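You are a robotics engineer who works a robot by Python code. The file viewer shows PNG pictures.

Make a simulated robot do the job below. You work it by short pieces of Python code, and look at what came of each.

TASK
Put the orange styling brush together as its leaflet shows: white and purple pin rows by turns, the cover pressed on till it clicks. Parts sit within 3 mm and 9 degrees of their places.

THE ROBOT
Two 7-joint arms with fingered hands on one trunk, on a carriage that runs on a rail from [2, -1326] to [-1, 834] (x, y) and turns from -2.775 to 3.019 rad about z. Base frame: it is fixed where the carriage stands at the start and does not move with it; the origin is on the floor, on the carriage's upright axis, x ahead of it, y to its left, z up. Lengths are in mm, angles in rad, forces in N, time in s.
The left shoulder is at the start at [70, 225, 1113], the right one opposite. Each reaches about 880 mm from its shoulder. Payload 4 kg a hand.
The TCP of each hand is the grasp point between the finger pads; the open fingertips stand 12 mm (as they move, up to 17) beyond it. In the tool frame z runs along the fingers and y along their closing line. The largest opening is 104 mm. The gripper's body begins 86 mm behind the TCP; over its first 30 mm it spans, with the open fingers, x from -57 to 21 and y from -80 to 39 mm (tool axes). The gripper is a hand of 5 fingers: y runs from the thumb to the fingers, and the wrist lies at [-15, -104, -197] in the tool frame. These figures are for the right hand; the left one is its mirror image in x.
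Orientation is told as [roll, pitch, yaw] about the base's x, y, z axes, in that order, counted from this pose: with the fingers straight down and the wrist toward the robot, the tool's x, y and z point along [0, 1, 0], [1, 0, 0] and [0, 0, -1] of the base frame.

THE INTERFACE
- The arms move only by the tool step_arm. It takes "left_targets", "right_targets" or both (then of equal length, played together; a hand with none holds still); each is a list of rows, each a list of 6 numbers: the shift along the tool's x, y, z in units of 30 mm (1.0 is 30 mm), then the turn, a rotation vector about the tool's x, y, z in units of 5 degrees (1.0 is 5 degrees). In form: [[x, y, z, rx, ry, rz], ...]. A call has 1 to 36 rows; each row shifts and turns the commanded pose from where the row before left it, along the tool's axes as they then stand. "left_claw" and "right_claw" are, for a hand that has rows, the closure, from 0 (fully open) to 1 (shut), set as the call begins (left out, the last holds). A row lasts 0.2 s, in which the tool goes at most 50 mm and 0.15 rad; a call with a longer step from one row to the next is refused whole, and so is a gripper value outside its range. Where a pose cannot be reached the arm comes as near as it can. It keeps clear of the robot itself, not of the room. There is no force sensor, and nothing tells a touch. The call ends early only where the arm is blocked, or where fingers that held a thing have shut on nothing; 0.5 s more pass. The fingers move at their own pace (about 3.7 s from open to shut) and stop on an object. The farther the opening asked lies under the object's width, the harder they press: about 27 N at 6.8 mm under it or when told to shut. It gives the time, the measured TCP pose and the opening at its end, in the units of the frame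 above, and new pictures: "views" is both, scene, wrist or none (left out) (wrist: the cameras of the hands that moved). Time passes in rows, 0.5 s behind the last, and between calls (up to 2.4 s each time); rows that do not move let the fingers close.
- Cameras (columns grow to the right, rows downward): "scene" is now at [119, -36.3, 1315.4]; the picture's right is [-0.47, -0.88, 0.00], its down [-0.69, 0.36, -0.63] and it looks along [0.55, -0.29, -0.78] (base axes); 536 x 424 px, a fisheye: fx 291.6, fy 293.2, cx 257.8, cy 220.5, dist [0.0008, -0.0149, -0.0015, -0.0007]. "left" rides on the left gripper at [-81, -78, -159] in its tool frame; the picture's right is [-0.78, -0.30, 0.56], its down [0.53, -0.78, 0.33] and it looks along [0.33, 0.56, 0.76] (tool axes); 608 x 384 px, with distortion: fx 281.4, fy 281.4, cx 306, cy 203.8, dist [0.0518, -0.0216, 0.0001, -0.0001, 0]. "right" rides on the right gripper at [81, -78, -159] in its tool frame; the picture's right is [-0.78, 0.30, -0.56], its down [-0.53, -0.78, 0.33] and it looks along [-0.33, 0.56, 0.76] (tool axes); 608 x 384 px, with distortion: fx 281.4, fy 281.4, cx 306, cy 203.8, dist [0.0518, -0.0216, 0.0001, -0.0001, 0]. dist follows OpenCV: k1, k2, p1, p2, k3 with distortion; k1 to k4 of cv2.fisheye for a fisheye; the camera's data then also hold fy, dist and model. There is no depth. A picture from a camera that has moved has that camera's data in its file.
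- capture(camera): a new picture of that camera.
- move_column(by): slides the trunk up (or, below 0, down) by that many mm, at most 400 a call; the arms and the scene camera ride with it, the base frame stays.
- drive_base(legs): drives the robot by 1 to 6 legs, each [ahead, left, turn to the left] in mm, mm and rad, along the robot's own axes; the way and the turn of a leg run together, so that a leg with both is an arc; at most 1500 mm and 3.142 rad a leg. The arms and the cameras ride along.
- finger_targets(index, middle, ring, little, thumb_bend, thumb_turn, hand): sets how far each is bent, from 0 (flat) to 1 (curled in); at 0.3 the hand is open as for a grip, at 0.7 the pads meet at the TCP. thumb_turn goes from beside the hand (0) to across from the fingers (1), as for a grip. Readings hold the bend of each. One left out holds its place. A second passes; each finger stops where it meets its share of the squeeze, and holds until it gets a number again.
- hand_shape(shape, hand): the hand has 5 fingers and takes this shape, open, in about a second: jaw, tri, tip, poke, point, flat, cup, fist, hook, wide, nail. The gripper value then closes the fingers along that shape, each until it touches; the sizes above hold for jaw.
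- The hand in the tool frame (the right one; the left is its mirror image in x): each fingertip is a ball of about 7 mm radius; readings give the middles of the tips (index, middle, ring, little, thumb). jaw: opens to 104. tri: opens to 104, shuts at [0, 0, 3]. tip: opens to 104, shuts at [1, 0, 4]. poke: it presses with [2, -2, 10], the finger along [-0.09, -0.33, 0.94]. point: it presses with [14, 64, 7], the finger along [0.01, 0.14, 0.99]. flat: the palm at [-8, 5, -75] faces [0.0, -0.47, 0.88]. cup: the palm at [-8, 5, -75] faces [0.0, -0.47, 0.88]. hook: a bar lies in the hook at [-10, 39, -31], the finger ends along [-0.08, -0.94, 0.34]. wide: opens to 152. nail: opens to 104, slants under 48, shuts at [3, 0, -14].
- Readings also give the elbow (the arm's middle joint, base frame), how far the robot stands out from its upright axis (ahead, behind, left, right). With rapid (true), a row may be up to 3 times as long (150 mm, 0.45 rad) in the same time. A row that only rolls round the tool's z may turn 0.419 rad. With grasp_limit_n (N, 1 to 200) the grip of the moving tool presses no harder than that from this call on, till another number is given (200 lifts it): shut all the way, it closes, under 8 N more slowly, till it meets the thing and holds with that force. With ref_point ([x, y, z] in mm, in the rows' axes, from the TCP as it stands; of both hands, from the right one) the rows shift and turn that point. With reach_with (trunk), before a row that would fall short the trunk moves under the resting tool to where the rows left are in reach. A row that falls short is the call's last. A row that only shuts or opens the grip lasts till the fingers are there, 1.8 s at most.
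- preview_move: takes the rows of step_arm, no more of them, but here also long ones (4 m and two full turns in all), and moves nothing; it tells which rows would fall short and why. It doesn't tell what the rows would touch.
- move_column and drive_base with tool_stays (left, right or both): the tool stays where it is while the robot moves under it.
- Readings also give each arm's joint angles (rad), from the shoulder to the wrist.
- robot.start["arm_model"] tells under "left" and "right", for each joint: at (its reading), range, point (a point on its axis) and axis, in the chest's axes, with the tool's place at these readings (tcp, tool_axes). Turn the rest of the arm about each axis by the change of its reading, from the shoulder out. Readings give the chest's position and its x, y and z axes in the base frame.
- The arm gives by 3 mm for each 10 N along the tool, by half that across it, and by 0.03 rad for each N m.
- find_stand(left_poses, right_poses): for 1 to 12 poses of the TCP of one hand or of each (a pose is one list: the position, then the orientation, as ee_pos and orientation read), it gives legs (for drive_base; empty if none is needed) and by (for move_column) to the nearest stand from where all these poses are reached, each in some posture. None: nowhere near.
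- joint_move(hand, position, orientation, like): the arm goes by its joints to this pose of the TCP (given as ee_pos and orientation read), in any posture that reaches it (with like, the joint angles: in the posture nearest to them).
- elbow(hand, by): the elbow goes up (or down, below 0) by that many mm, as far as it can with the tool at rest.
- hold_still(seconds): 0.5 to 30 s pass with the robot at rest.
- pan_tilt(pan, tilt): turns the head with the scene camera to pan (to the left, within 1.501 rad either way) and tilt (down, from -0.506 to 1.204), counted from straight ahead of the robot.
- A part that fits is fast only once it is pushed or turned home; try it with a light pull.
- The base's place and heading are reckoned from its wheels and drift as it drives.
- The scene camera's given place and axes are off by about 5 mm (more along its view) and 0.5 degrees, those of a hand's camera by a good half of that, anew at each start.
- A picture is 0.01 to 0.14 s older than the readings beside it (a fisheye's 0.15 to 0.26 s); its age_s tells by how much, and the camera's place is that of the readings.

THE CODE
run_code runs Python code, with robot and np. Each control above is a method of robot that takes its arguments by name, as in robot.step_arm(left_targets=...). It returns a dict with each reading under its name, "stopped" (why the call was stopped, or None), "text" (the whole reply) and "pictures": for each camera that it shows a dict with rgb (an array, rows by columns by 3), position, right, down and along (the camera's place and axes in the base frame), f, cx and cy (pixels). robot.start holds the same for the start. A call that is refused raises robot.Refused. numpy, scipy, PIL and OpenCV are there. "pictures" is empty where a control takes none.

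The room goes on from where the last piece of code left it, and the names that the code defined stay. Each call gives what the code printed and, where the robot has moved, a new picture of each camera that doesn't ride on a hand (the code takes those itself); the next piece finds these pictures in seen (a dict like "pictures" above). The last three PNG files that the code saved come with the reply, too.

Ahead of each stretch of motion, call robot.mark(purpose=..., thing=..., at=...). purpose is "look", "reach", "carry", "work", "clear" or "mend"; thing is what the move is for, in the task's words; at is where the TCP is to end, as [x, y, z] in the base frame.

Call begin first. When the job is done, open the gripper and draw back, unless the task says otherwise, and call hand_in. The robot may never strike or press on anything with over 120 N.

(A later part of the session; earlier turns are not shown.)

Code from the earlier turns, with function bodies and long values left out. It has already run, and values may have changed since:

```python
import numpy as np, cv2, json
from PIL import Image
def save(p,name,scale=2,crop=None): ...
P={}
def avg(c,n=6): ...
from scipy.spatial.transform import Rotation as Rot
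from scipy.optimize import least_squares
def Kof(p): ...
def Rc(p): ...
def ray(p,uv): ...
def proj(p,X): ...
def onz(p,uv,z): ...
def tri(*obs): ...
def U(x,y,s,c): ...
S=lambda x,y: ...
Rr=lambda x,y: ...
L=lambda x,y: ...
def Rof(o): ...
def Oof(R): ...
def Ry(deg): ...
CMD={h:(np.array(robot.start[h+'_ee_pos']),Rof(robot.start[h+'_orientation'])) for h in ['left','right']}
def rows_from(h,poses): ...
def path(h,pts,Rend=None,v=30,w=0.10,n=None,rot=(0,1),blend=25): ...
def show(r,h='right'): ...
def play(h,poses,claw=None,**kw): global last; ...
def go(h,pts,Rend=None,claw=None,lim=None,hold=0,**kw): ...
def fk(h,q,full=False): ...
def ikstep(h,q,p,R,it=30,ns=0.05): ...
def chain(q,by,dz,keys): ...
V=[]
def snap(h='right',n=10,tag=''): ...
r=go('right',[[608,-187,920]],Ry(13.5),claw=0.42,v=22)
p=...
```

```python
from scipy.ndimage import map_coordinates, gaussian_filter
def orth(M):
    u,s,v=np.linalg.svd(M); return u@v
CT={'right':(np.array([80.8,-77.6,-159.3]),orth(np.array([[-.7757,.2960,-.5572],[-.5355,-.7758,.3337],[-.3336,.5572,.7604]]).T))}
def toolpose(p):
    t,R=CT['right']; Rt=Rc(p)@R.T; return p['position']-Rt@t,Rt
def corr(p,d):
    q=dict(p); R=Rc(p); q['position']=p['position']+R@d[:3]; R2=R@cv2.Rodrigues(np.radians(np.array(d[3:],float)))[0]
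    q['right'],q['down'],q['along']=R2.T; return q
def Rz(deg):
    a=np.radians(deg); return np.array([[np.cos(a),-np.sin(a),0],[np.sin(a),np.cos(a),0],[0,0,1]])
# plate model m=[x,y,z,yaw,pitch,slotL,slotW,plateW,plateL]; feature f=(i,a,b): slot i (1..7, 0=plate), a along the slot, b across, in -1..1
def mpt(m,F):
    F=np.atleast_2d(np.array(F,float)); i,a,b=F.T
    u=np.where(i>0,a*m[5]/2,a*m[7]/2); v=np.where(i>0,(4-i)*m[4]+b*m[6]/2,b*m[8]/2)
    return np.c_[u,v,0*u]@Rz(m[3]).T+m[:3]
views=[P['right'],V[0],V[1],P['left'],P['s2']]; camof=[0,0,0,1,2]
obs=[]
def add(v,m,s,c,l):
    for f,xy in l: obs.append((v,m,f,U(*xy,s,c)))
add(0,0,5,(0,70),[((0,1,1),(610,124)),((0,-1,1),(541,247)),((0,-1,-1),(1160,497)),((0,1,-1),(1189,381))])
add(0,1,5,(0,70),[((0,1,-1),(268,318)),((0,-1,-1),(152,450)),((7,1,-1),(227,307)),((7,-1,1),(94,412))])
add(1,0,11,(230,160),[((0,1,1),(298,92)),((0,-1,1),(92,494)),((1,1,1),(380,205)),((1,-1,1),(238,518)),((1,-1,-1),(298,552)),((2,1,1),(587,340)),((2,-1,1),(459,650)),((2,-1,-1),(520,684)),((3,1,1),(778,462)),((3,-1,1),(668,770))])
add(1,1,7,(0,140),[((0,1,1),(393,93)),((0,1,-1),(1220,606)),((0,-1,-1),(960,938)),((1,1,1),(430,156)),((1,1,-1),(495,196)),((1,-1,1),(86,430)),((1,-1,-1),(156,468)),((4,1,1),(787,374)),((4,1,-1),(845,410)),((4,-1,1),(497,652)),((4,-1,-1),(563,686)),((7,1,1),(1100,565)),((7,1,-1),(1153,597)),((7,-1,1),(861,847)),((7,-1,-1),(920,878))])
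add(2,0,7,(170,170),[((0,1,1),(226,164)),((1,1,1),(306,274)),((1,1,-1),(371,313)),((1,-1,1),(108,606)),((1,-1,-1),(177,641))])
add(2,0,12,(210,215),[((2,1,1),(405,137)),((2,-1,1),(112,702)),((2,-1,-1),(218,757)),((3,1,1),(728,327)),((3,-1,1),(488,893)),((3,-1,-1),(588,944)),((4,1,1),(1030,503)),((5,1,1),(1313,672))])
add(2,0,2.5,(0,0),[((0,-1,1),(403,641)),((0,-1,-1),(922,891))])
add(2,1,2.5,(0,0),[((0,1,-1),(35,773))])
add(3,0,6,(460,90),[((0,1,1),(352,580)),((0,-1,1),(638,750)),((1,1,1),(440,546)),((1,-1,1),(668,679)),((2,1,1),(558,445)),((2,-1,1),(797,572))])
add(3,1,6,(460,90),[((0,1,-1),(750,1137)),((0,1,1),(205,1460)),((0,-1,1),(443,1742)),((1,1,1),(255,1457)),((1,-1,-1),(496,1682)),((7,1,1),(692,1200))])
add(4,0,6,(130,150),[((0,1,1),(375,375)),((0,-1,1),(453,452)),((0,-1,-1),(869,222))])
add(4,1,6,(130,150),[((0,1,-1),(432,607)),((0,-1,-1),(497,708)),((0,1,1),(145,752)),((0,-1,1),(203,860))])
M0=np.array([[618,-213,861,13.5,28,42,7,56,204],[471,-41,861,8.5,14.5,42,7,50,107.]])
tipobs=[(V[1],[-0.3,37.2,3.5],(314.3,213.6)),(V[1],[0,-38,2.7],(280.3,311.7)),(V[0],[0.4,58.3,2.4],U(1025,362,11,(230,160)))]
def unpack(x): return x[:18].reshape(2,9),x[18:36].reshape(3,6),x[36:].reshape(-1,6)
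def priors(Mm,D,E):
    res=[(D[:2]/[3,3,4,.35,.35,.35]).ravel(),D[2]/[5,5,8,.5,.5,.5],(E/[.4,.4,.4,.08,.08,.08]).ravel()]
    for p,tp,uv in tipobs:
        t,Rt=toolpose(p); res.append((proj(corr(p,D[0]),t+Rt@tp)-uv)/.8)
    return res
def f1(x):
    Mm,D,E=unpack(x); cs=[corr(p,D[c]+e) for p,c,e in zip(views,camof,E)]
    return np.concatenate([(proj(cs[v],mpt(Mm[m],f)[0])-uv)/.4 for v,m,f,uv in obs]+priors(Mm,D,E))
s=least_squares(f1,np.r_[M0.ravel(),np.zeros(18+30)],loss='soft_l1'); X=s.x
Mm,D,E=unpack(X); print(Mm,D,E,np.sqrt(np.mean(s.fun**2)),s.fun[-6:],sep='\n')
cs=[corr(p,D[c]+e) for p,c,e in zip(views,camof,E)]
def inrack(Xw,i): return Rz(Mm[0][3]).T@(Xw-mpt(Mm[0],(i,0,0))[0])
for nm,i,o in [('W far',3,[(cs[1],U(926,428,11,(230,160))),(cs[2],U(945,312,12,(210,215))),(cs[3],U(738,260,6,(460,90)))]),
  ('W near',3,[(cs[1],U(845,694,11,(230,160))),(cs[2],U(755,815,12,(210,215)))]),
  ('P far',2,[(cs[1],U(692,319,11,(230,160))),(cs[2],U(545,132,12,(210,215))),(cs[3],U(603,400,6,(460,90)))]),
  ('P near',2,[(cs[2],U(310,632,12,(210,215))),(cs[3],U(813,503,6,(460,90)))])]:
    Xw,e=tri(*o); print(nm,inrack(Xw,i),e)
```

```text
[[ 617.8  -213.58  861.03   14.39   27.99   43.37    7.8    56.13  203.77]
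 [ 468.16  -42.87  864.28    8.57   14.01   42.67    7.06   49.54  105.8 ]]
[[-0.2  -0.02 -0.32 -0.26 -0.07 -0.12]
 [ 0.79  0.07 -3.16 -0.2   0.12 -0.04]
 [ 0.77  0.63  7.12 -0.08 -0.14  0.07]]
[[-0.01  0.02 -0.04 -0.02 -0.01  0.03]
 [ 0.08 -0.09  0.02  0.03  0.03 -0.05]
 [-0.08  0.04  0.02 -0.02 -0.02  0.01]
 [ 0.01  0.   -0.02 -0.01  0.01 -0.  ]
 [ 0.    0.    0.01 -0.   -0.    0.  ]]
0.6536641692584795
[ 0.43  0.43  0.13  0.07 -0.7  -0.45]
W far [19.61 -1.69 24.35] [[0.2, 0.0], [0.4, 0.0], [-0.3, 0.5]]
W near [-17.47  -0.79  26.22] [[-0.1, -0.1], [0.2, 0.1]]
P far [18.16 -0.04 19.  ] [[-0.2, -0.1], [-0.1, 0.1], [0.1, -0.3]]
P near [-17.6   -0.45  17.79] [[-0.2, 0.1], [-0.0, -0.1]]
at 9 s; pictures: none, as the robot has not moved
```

```python
RACK=Mm[0].copy(); BR=Mm[1].copy(); DR=D[0].copy()
for p in V:
    t,Rt=toolpose(p); print(t-p['cmd'][0],np.degrees(Oof(Rt)))
c=mpt(RACK,(3,0,0))[0]+Rz(RACK[3])@[0.5,-0.2,0]
tgt=c+[0,0,16]
robot.mark(purpose="reach", thing="first white pin row", at=tgt.tolist())
r=go('right',[tgt],Ry(RACK[3]),claw=0.52,v=14)
p=snap(tag='around W1')
t,Rt=toolpose(p); print(t-p['cmd'][0],np.degrees(Oof(Rt)))
def overlay(p,segs,name,crop=(220,190,360,330),s=9,pts=(),cam=None,gamma=1):
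    q=cam if cam is not None else corr(p,DR)
    im=p['rgb'][crop[1]:crop[3],crop[0]:crop[2]]
    if gamma!=1: im=(255*(p['fl'][crop[1]:crop[3],crop[0]:crop[2]]/255)**gamma).astype(np.uint8)
    im=cv2.resize(im,None,fx=s,fy=s,interpolation=cv2.INTER_CUBIC)
    Z=lambda Xw:tuple(int(round(v*16)) for v in ((proj(q,Xw)-crop[:2]+.5)*s-.5))
    for sg in segs: cv2.line(im,Z(sg[0]),Z(sg[1]),sg[2] if len(sg)>2 else (0,255,0),1,cv2.LINE_AA,4)
    for Xw,rad in pts:
        cv2.circle(im,Z(Xw),int(16*s*rad*q['f']/np.linalg.norm(Xw-q['position'])),(255,255,0),1,cv2.LINE_AA,4)
    Image.fromarray(im).save(name)
def rect(m,i,col=(0,255,0)):
    c=mpt(m,[(i,1,1),(i,1,-1),(i,-1,-1),(i,-1,1)]); return [(c[k],c[(k+1)%4],col) for k in range(4)]
def tips(p):
    t,Rt=toolpose(p); return np.array(p['rd']['right_fingertips'])[[0,4]]@Rt.T+t
overlay(p,sum([rect(RACK,i) for i in range(5)],[]),'a.png',pts=[(x,7.3) for x in tips(p)])
print([inrack(x,3) for x in tips(p)])
```

```text
[-0.09  0.68  0.33] [-0.21  0.04 12.1 ]
[ 0.64 -0.14 -0.25] [-0.06  0.18 13.74]
right t 10.6 stop None pos [611.0, -185.9, 876.0] ori [-0.06  0.06 14.44] err [-0.38  0.64 -1.03] gap 49.0 tips [0.2, 31.5, 4.8] [-0.7, -32.6, 3.5]
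[ 0.11 -0.13  1.01] [-0.03  0.15 14.51]
[array([32.07, -0.09, 12.13]), array([-32.03,  -1.12,  13.6 ])]
at 11 s; pictures: scene, a.png
```

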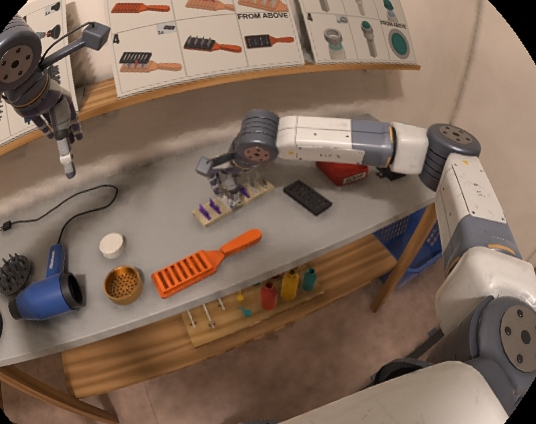

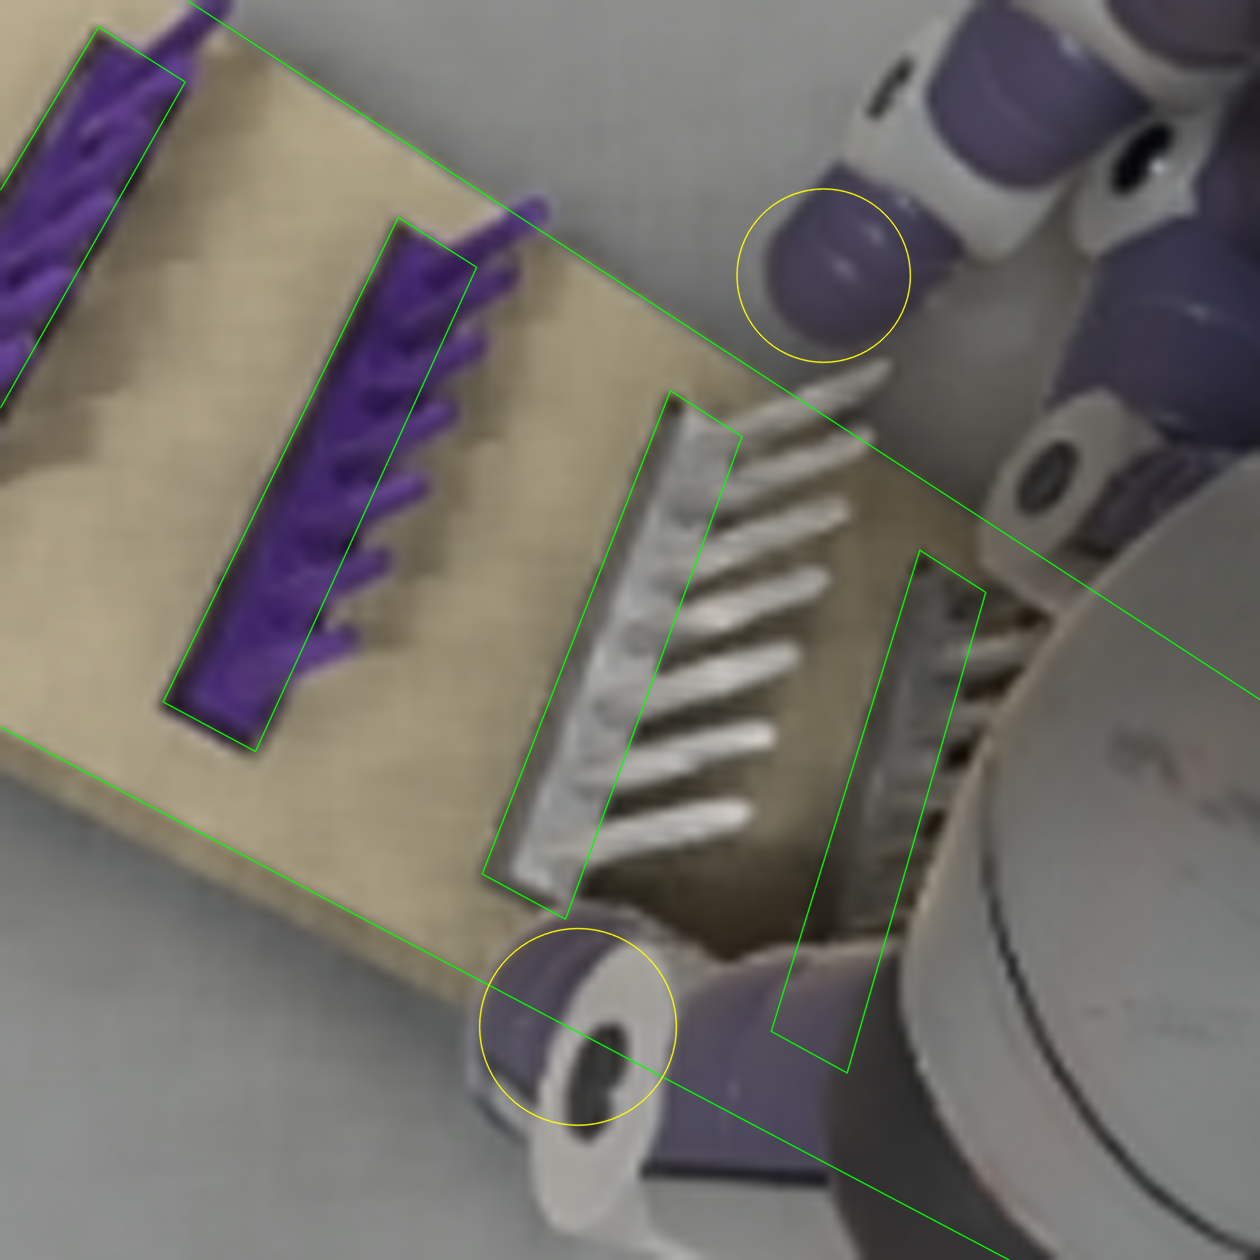

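```python
r=play('right',[CMD['right']]*2,claw=0.72,grasp_limit_n=7)
p=snap(tag='closed W1')
t,Rt=toolpose(p); print(t-p['cmd'][0],np.degrees(Oof(Rt)))
overlay(p,sum([rect(RACK,i) for i in range(5)],[]),'a.png',pts=[(x,7) for x in tips(p)])
print([inrack(x,3) for x in tips(p)])
```

```text
right t 12.1 stop None pos [610.9, -186.0, 875.8] ori [-0.06  0.06 14.44] err [-0.48  0.54 -1.23] gap 27.4 tips [1.1, 19.0, 4.0] [-0.2, -20.4, 2.2]
[ 0.02 -0.09  0.84] [-0.04  0.14 14.49]
[array([19.48,  0.84, 12.79]), array([-19.91,  -0.53,  14.69])]
at 12 s; pictures: scene, a.png
```

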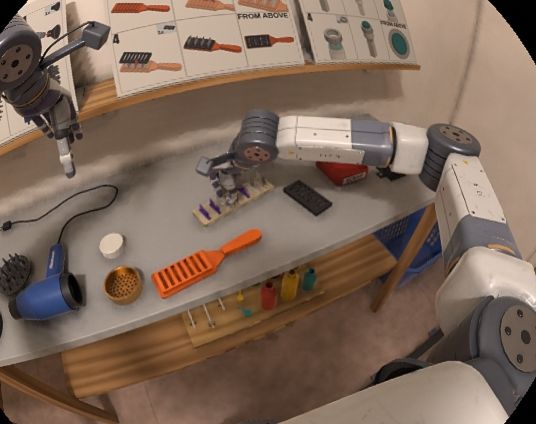

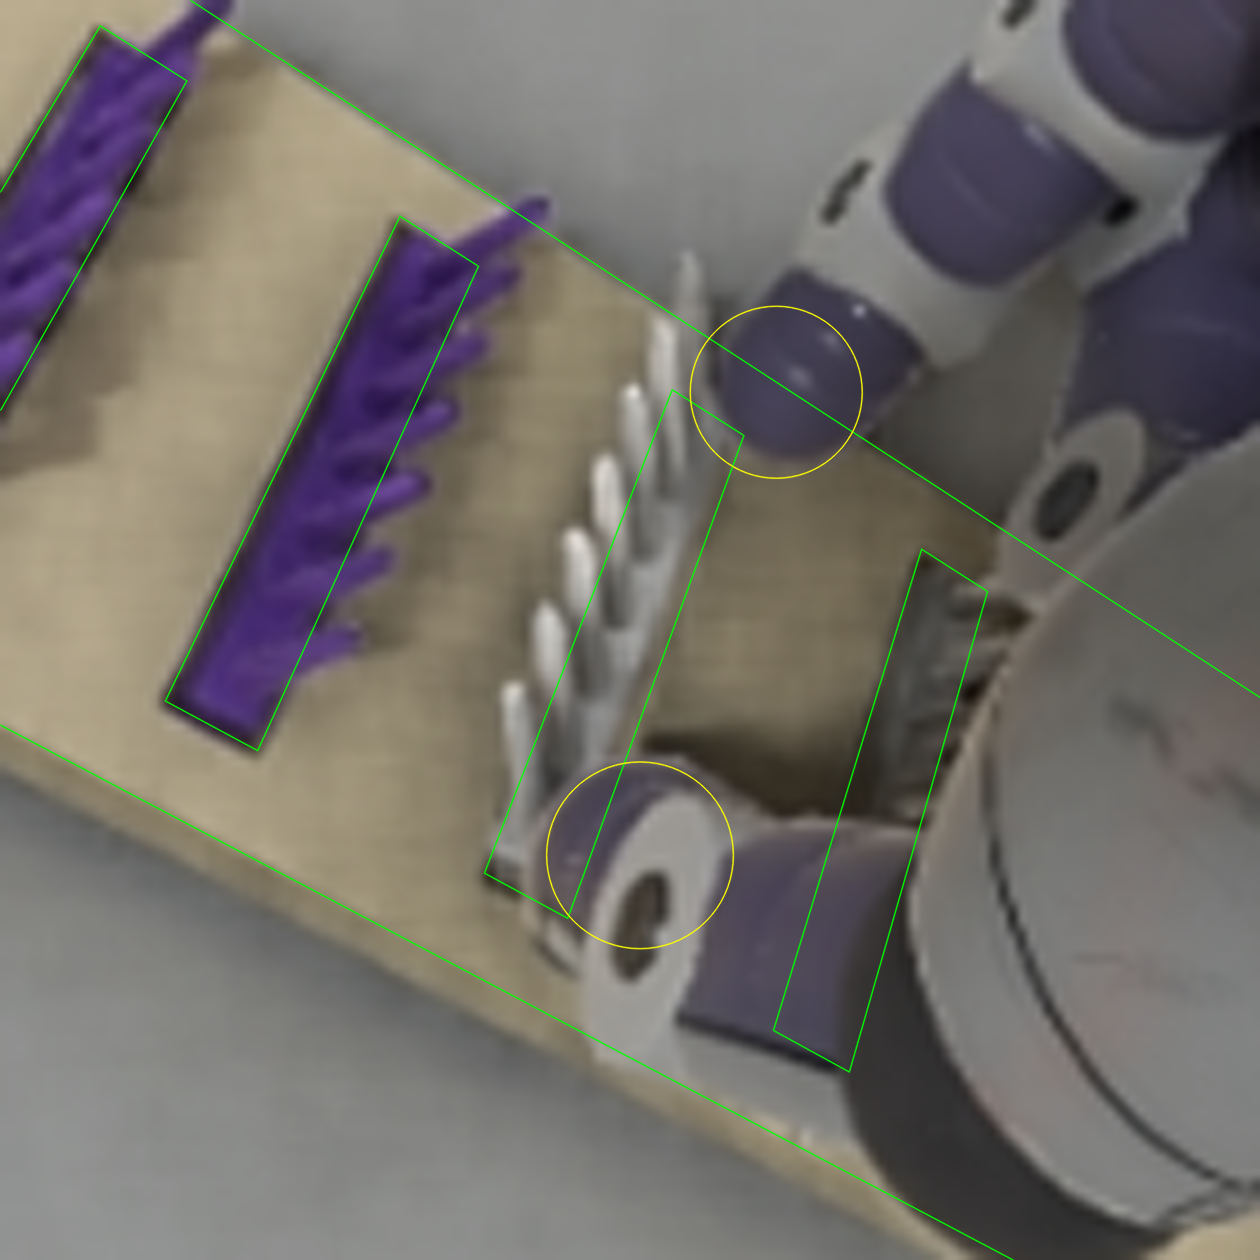

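```python
pa,pb=V[2],V[3]
ta=[U(*xy,9,(220,190)) for xy in [(880,370),(862,437),(836,512),(815,580),(787,656),(760,736),(737,812)]]
tb=[U(*xy,9,(220,190)) for xy in [(688,264),(662,328),(633,396),(605,468),(576,541),(547,615),(513,694)]]
tc=[U(*xy,12,(210,215)) for xy in [(945,312),(912,392),(884,470),(853,553),(823,637),(791,724),(755,815)]]
c0=mpt(RACK,(3,0,0))[0]
def rowpts(x,H):
    Rr_=Rz(RACK[3])@Rot.from_euler('xyz',x[3:],degrees=True).as_matrix()
    return np.c_[np.linspace(18,-18,7),np.zeros(7),np.full(7,H)]@Rr_.T+c0+Rz(RACK[3])@x[:3]
s=least_squares(lambda x:np.r_[(proj(corr(pa,DR),rowpts(x[:6],x[6]))-ta).ravel()/.3,(proj(cs[2],rowpts(x[:6],x[6]))-tc).ravel()/.3,x[:6]/[.5,.5,.01,1,.1,1]],[0,0,0,0,0,0,25]); print(s.x,np.abs(s.fun).max()); H=s.x[6]
s=least_squares(lambda x:np.r_[(proj(corr(pb,DR),rowpts(x,H))-tb).ravel()/.3,(x-[0,1,1,-30,0,0])/[.7,1.5,1.5,50,1,1]],[0,0,0,-30,0,0]); print(s.x,np.abs(s.fun).max())
ps=avg('scene',4); pl=avg('left',8)
save(ps,'a.png',12,crop=(185,140,285,230)); save(pl,'b.png',10,crop=(500,70,608,220))
save(pb,'c.png',5,crop=(220,140,460,384))
print(last['text'])
```

```text
[ 0.04 -0.23 -0.    0.42 -0.01  0.33 26.71] 2.3978712315789608
[  0.27   1.42   1.59 -35.     0.    -0.28] 0.523279920429521
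clock: 12.1
left_ee_pos: [559.9, 73.6, 1116.8]
left_orientation: [0.0, -0.001, 0.002]
left_finger_gap: 103.7
left_shape: jaw
left_bend: [0.3, 0.3, 0.3, 0.3, 0.3, 0.97]
left_fingertips: [[-6.1, 58.5, 3.0], [11.6, 59.5, 4.2], [27.9, 60.5, -0.2], [43.8, 57.1, -18.8], [0.5, -58.9, 2.2]]
left_joint angles: [1.644, 0.435, -1.037, 1.744, 1.084, -1.888, 1.089]
left_elbow: [383.6, 353.6, 1145.8]
right_ee_pos: [610.9, -186.0, 875.8]
right_orientation: [-0.001, 0.001, 0.252]
right_finger_gap: 27.4
right_shape: tip
right_bend: [0.61, 0.97, 0.98, 0.99, 0.59, 1.0]
right_fingertips: [[1.1, 19.0, 4.0], [-9.5, -4.3, -52.9], [-25.6, -6.6, -59.4], [-36.1, -7.9, -66.1], [-0.2, -20.4, 2.2]]
right_joint angles: [1.531, 0.86, -1.635, 1.782, -2.075, 1.002, -2.314]
right_elbow: [304.8, -469.1, 1101.8]
right joints allow a turn about the tool's z of: [5.76, -0.349]
trunk travel left (down, up): [-608.0, 332.0]
robot x, y, heading: [1.9, -0.6, 0.003]
stands out: [658.0, 228.0, 1054.0, 1546.0]
chest position: [0.2, -0.4, 1112.9]
chest axes: [[1.0, 0.0, 0.0], [0.0, 1.0, 0.0], [0.0, 0.0, 1.0]]
head pan, tilt: [-0.452, 0.798]
at 12 s; pictures: a.png, b.png, c.png
```

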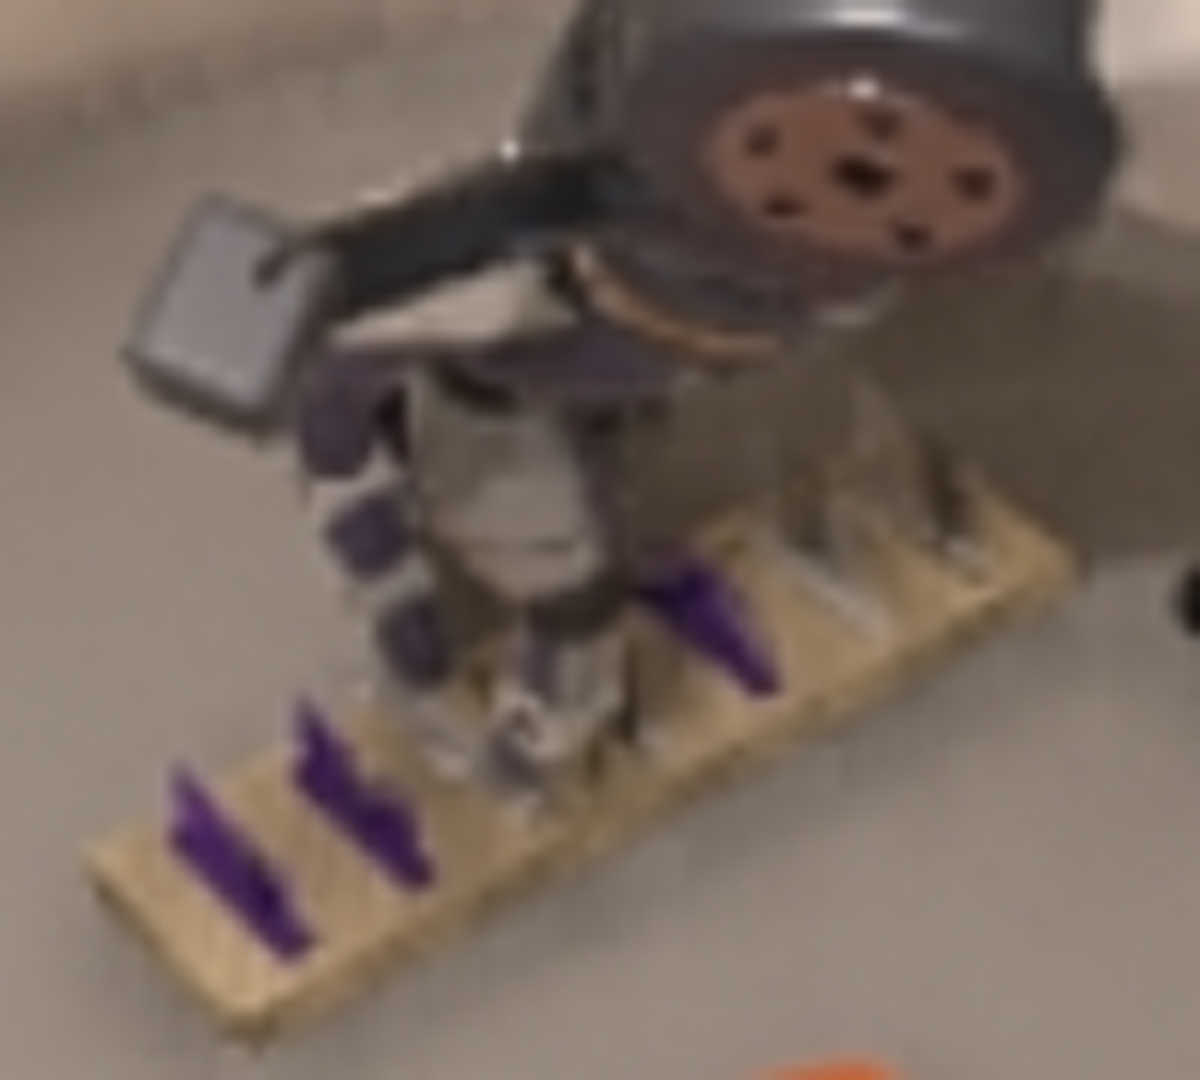

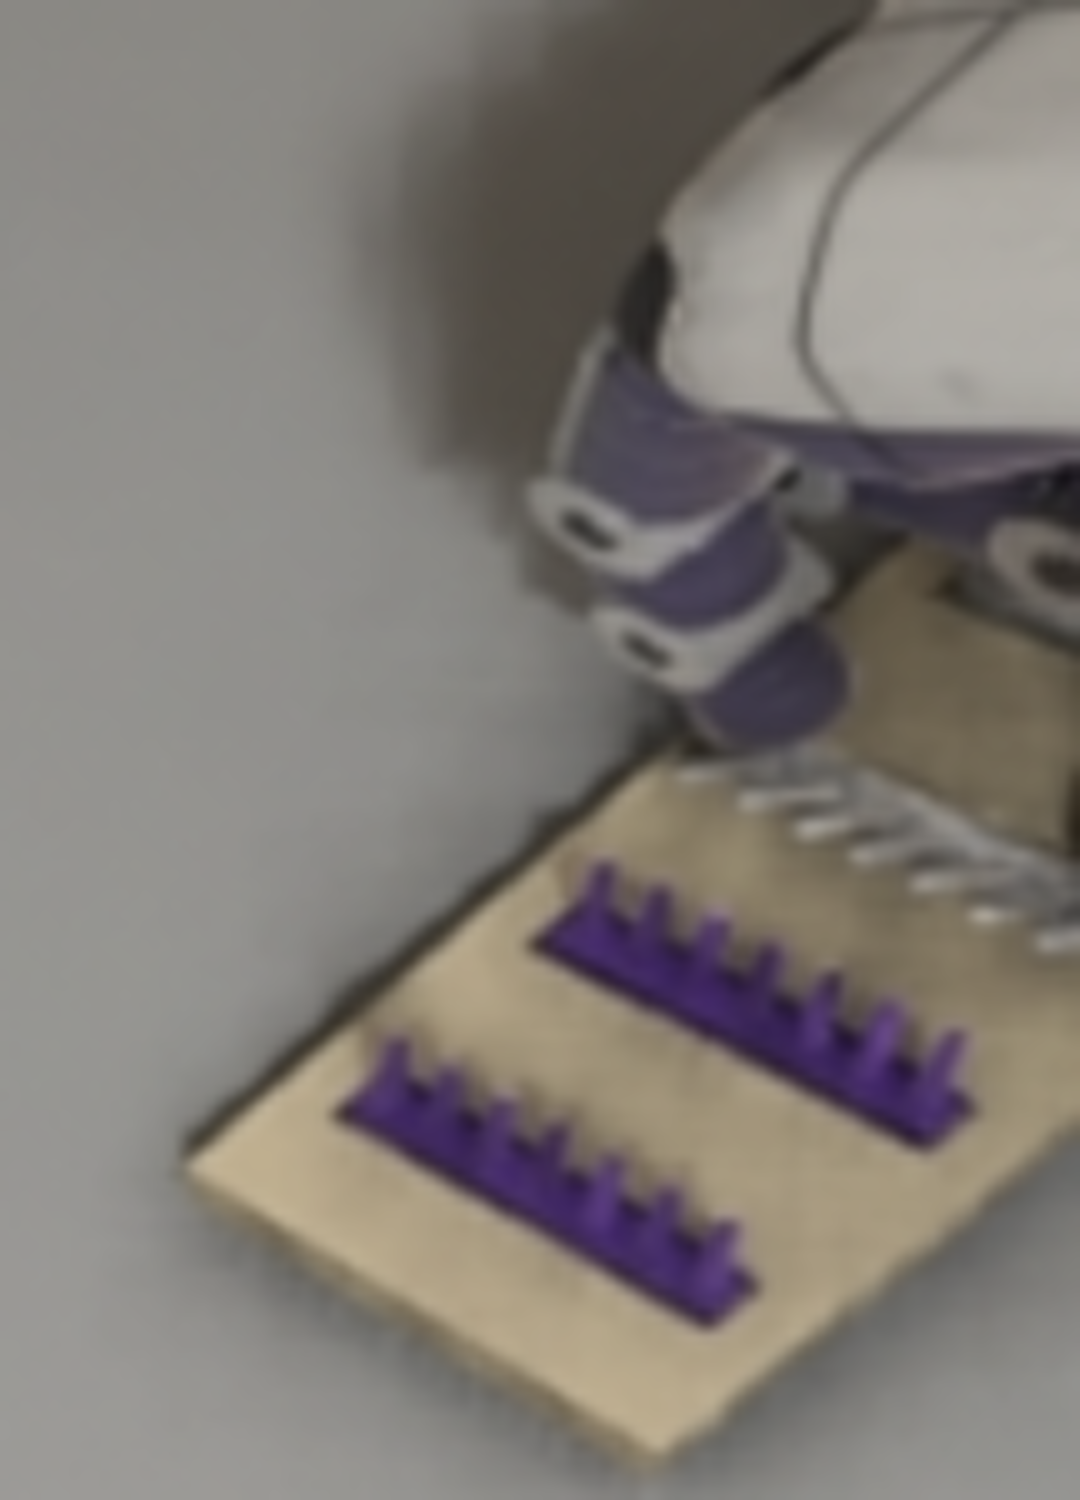

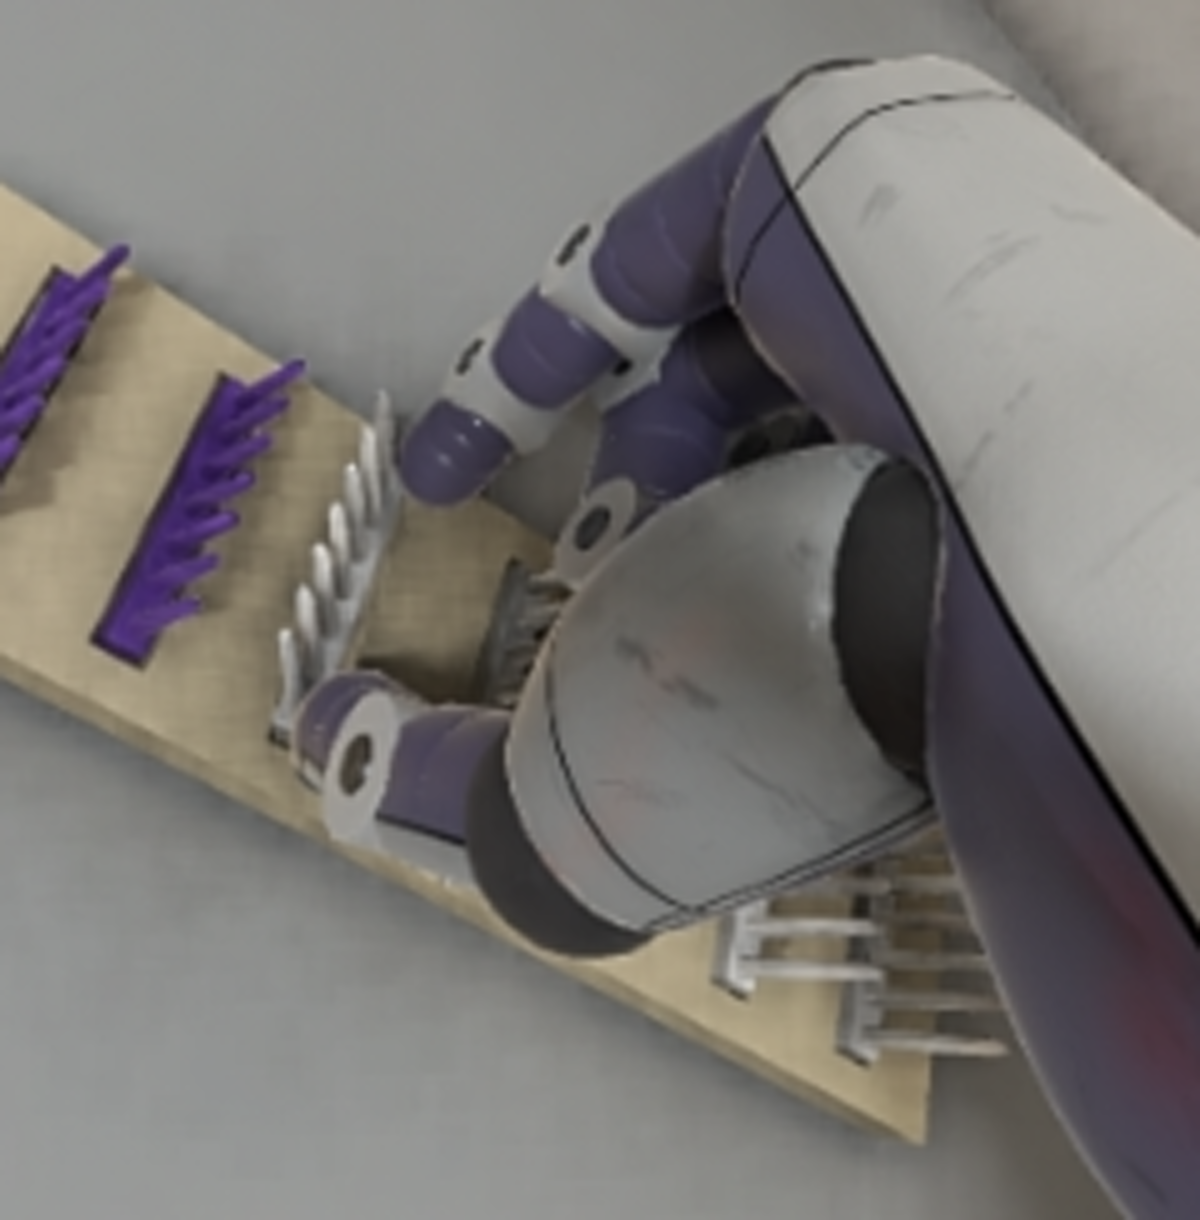

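```python
robot.mark(purpose="mend", thing="first white pin row", at=CMD['right'][0].tolist())
r=play('right',[CMD['right']],claw=0.54)
p=snap(tag='reopened W1')
t,Rt=toolpose(p); print(t-p['cmd'][0],np.degrees(Oof(Rt)))
overlay(p,sum([rect(RACK,i) for i in range(5)],[]),'a.png',pts=[(x,7) for x in tips(p)])
print([inrack(x,3) for x in tips(p)])
```

```text
right t 13.0 stop None pos [610.9, -185.9, 875.7] ori [-0.06  0.06 14.44] err [-0.48  0.64 -1.33] gap 45.8 tips [0.2, 31.3, 3.6] [0.5, -31.8, 3.2]
[ 0.01 -0.09  0.84] [-0.05  0.15 14.5 ]
[array([31.78, -0.04, 13.16]), array([-31.32,   0.14,  13.72])]
at 13 s; pictures: scene, a.png
```

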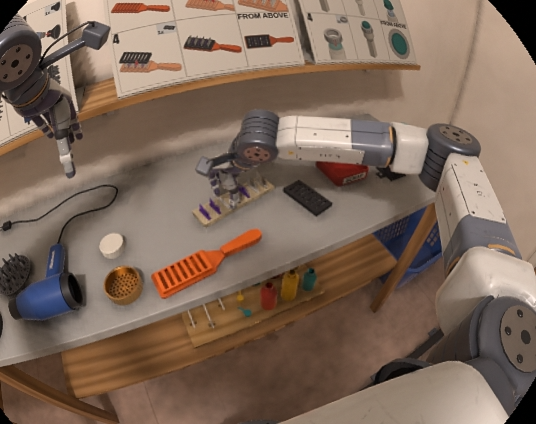

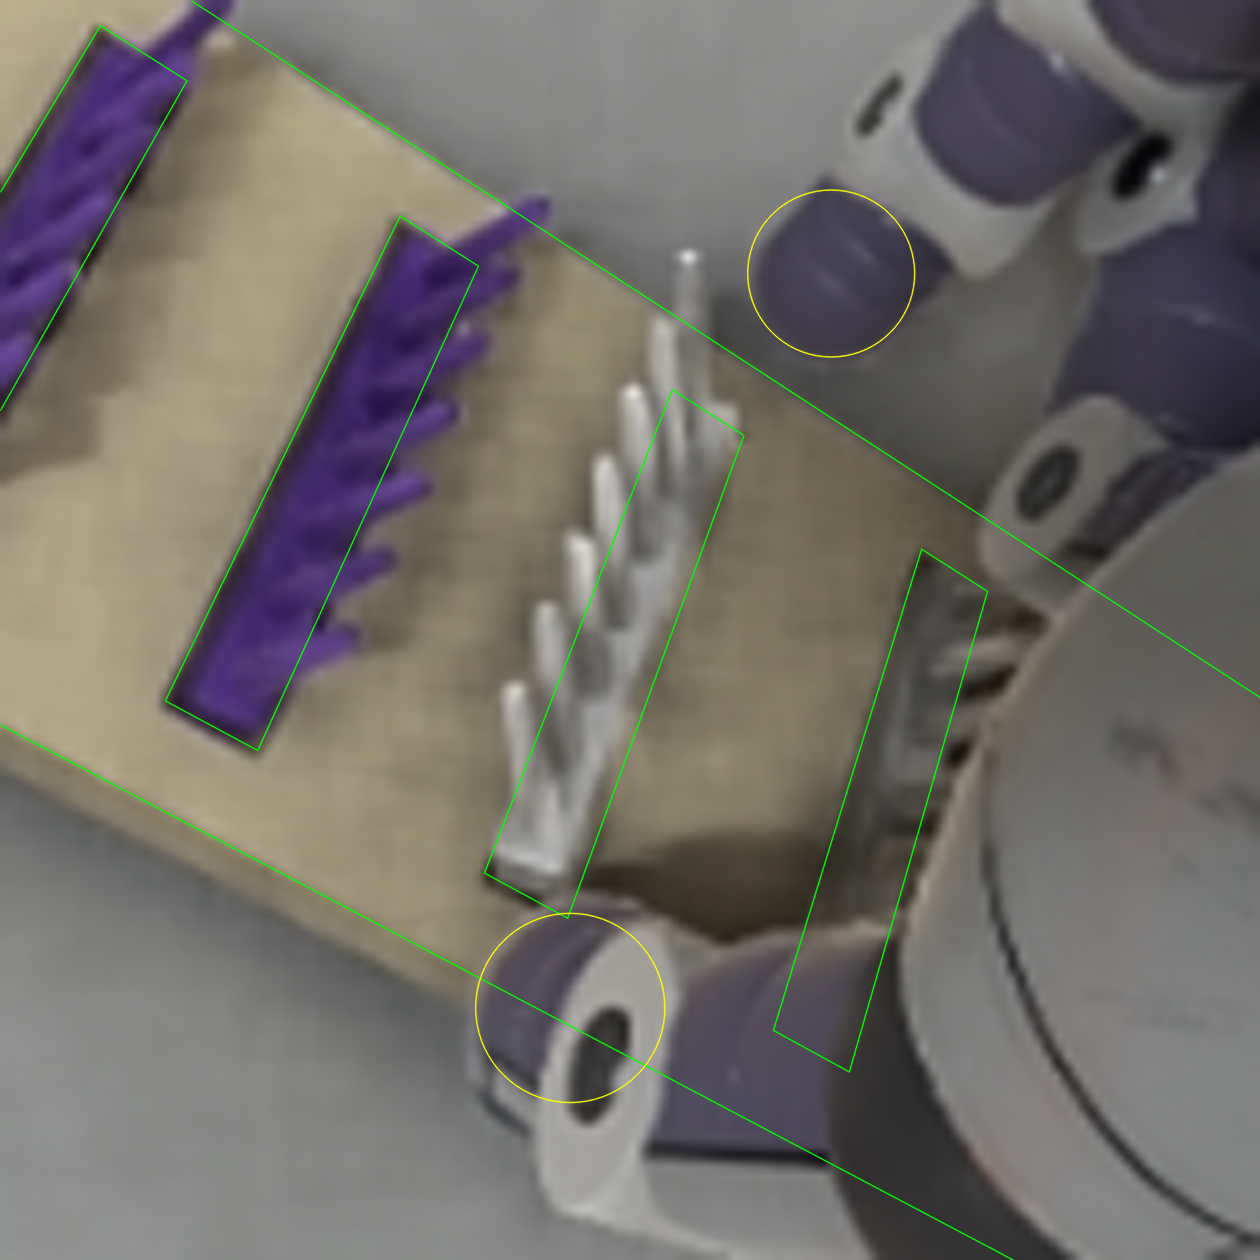

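```python
tgt=CMD['right'][0]+Rz(RACK[3])@[0,11.2,0]
robot.mark(purpose="mend", thing="first white pin row", at=tgt.tolist())
r=go('right',[tgt],n=2)
p0=snap(tag='at leaning W1')
r=play('right',[CMD['right']],claw=0.67,grasp_limit_n=2)
p=snap(tag='pinch leaning W1')
t,Rt=toolpose(p); print(t-p['cmd'][0],np.degrees(Oof(Rt)))
overlay(p0,sum([rect(RACK,i) for i in range(5)],[]),'a.png',pts=[(x,7) for x in tips(p0)],s=7)
overlay(p,sum([rect(RACK,i) for i in range(5)],[]),'b.png',pts=[(x,7) for x in tips(p)],s=7)
print([inrack(x,3) for x in tips(p)])
```

```text
right t 13.8 stop None pos [609.1, -176.4, 876.8] ori [-0.06  0.06 14.44] err [ 0.5  -0.71 -0.23] gap 45.9 tips [0.2, 31.3, 3.6] [0.5, -31.8, 3.2]
right t 14.8 stop None pos [609.0, -176.4, 876.7] ori [-0.06  0.06 14.44] err [ 0.4  -0.71 -0.33] gap 37.5 tips [0.1, 24.0, 4.4] [0.1, -25.2, 2.9]
[ 0.78 -1.43  0.44] [-0.07  0.17 14.43]
[array([24.89,  9.53, 11.97]), array([-24.31,   9.5 ,  13.61])]
at 15 s; pictures: scene, a.png, b.png
```

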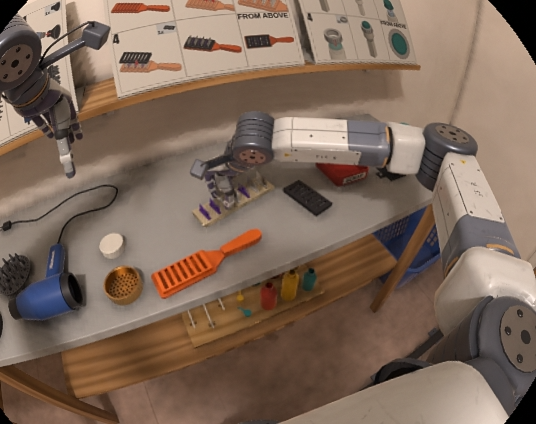

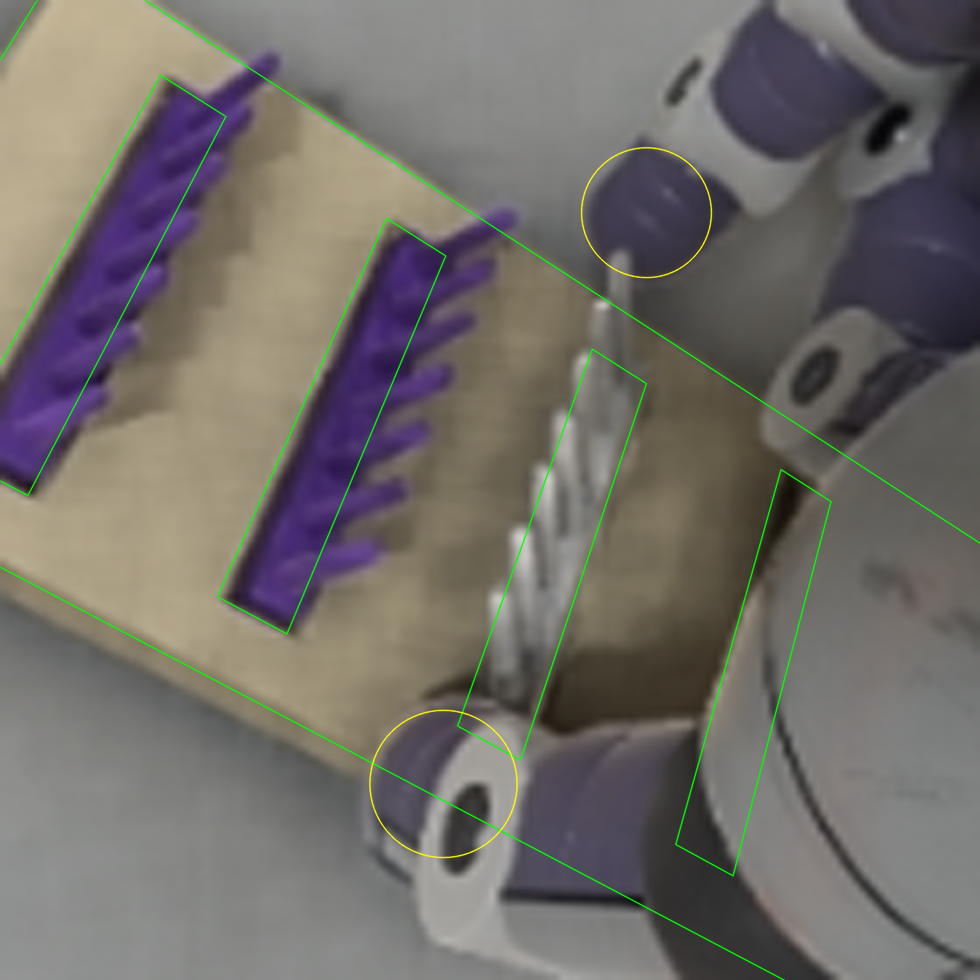

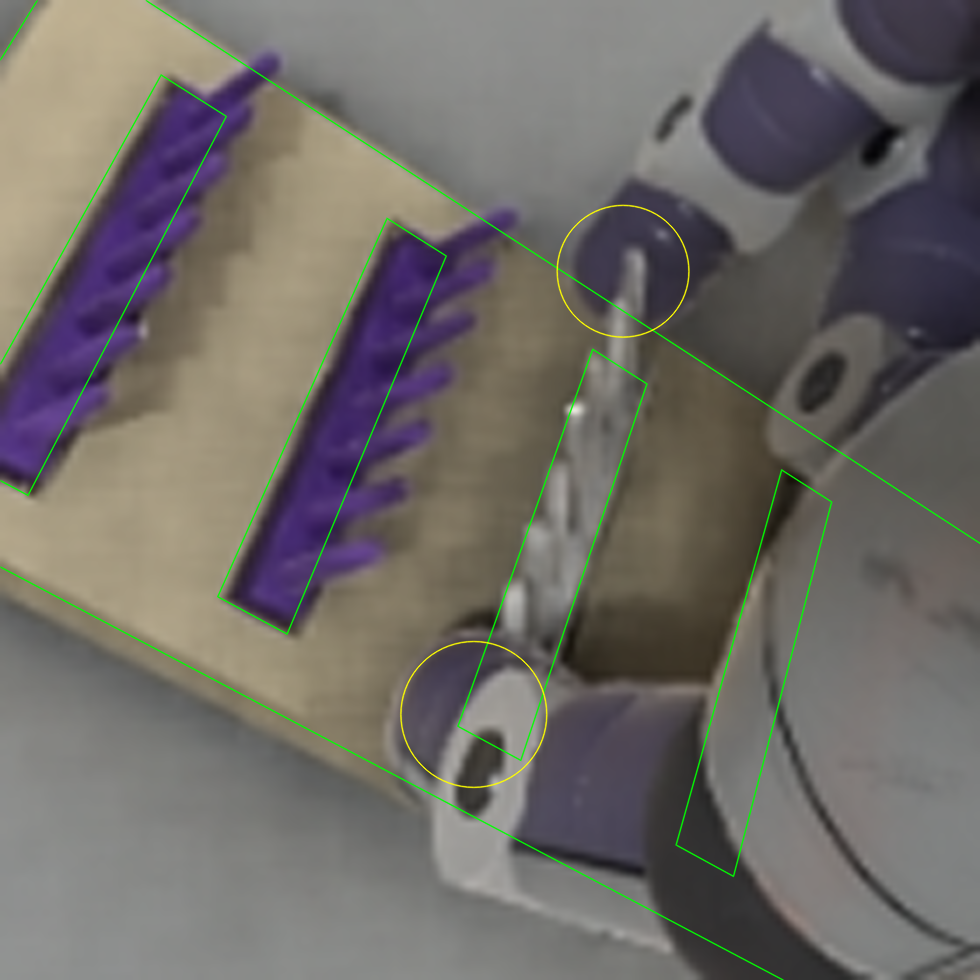

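```python
b=CMD['right'][0]; Q=Rz(RACK[3]); Rk=CMD['right'][1]
ps=[(b+Q@np.array(d),Rk) for d in [[0,-3.5,0.6],[0,-7.5,1.0],[0,-11.0,1.0]]]
robot.mark(purpose="mend", thing="first white pin row", at=ps[-1][0].tolist())
r=play('right',ps)
p=snap(tag='righted W1')
t,Rt=toolpose(p); print(t-p['cmd'][0],np.degrees(Oof(Rt)))
overlay(p,sum([rect(RACK,i) for i in range(5)],[]),'b.png',pts=[(x,7) for x in tips(p)],s=8)
print([inrack(x,3) for x in tips(p)])
```

```text
right t 15.9 stop None pos [612.5, -185.9, 879.5] ori [ 0.06  0.06 14.44] err [1.17 0.44 1.47] gap 37.5 tips [0.1, 24.0, 4.4] [0.1, -25.2, 2.9]
[ 0.47 -0.22  0.79] [ 0.14  0.14 14.42]
[array([24.89, -0.21, 13.33]), array([-24.31,  -0.24,  14.95])]
at 16 s; pictures: scene, b.png
```

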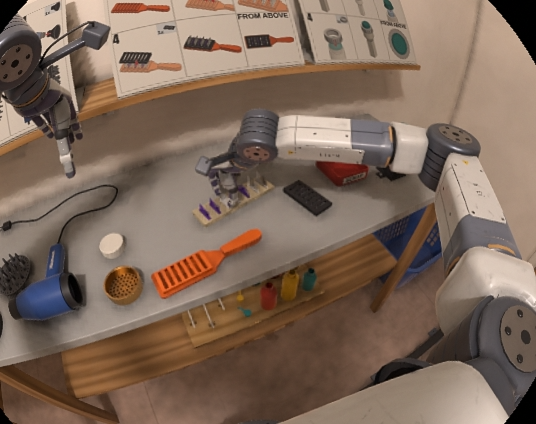

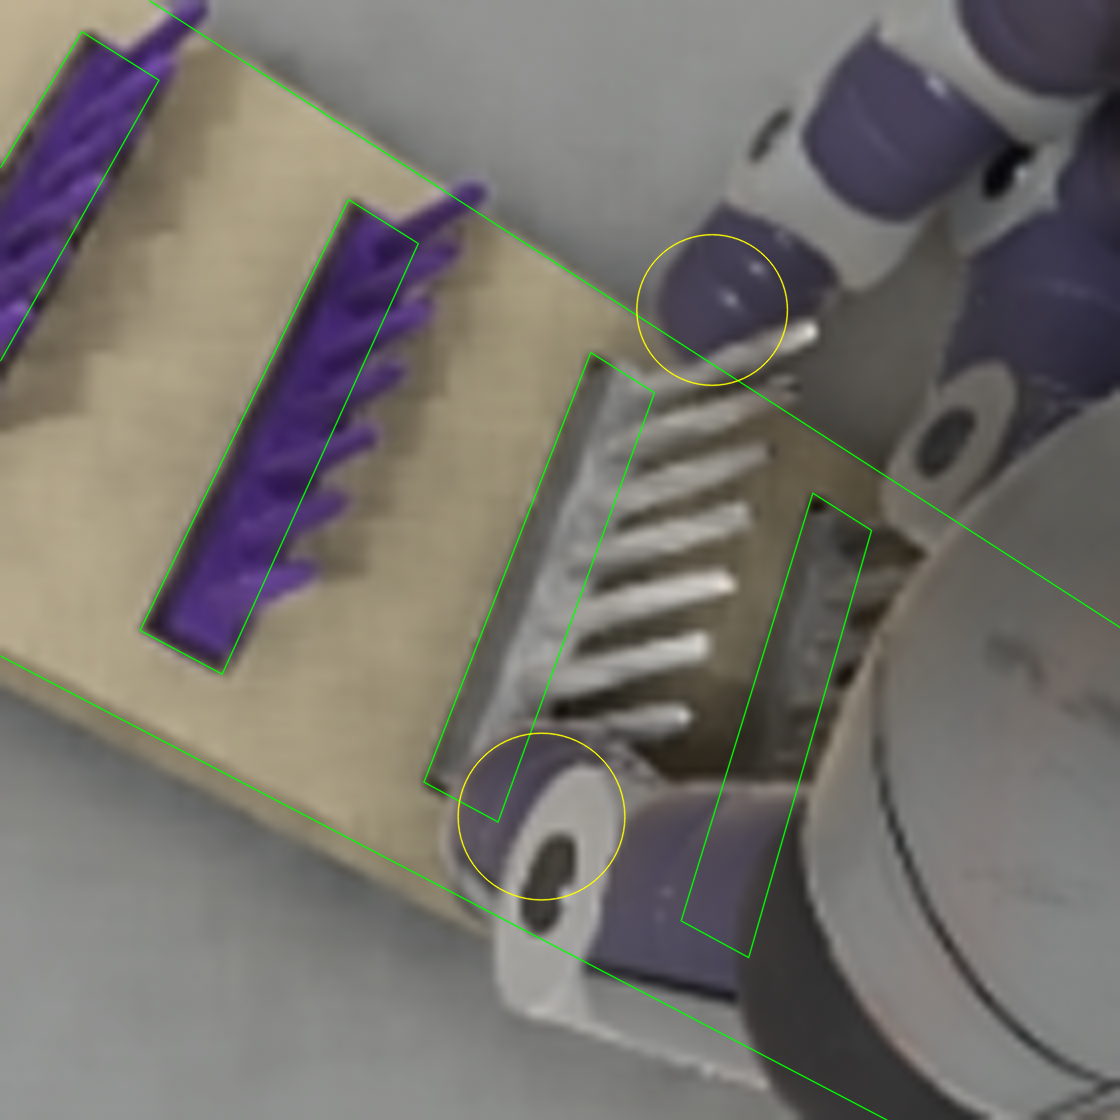

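```python
s7=mpt(BR,(7,0,0))[0]
robot.mark(purpose="carry", thing="first white pin row", at=(s7+[0,0,17]).tolist())
pp=V[-1]
r=go('right',[CMD['right'][0]+Q@[0,0.8,5]],n=1)
p=snap(tag='lift W1')
t,Rt=toolpose(p); print(t-p['cmd'][0],np.degrees(Oof(Rt)))
def pair(a,b,name,crop=(255,205,345,315),s=8):
    im=np.concatenate([x['rgb'][crop[1]:crop[3],crop[0]:crop[2]] for x in (a,b)],1)
    Image.fromarray(cv2.resize(im,None,fx=s,fy=s,interpolation=cv2.INTER_CUBIC)).save(name)
pair(pp,p,'a.png')
```

```text
right t 16.6 stop None pos [612.0, -184.6, 882.4] ori [-0.06  0.06 14.44] err [ 0.87  0.97 -0.63] gap 35.9 tips [0.1, 22.1, 2.6] [0.4, -24.0, 2.2]
[ 0.   -0.51  1.06] [ 0.09  0.21 14.4 ]
at 17 s; pictures: scene, a.png
```

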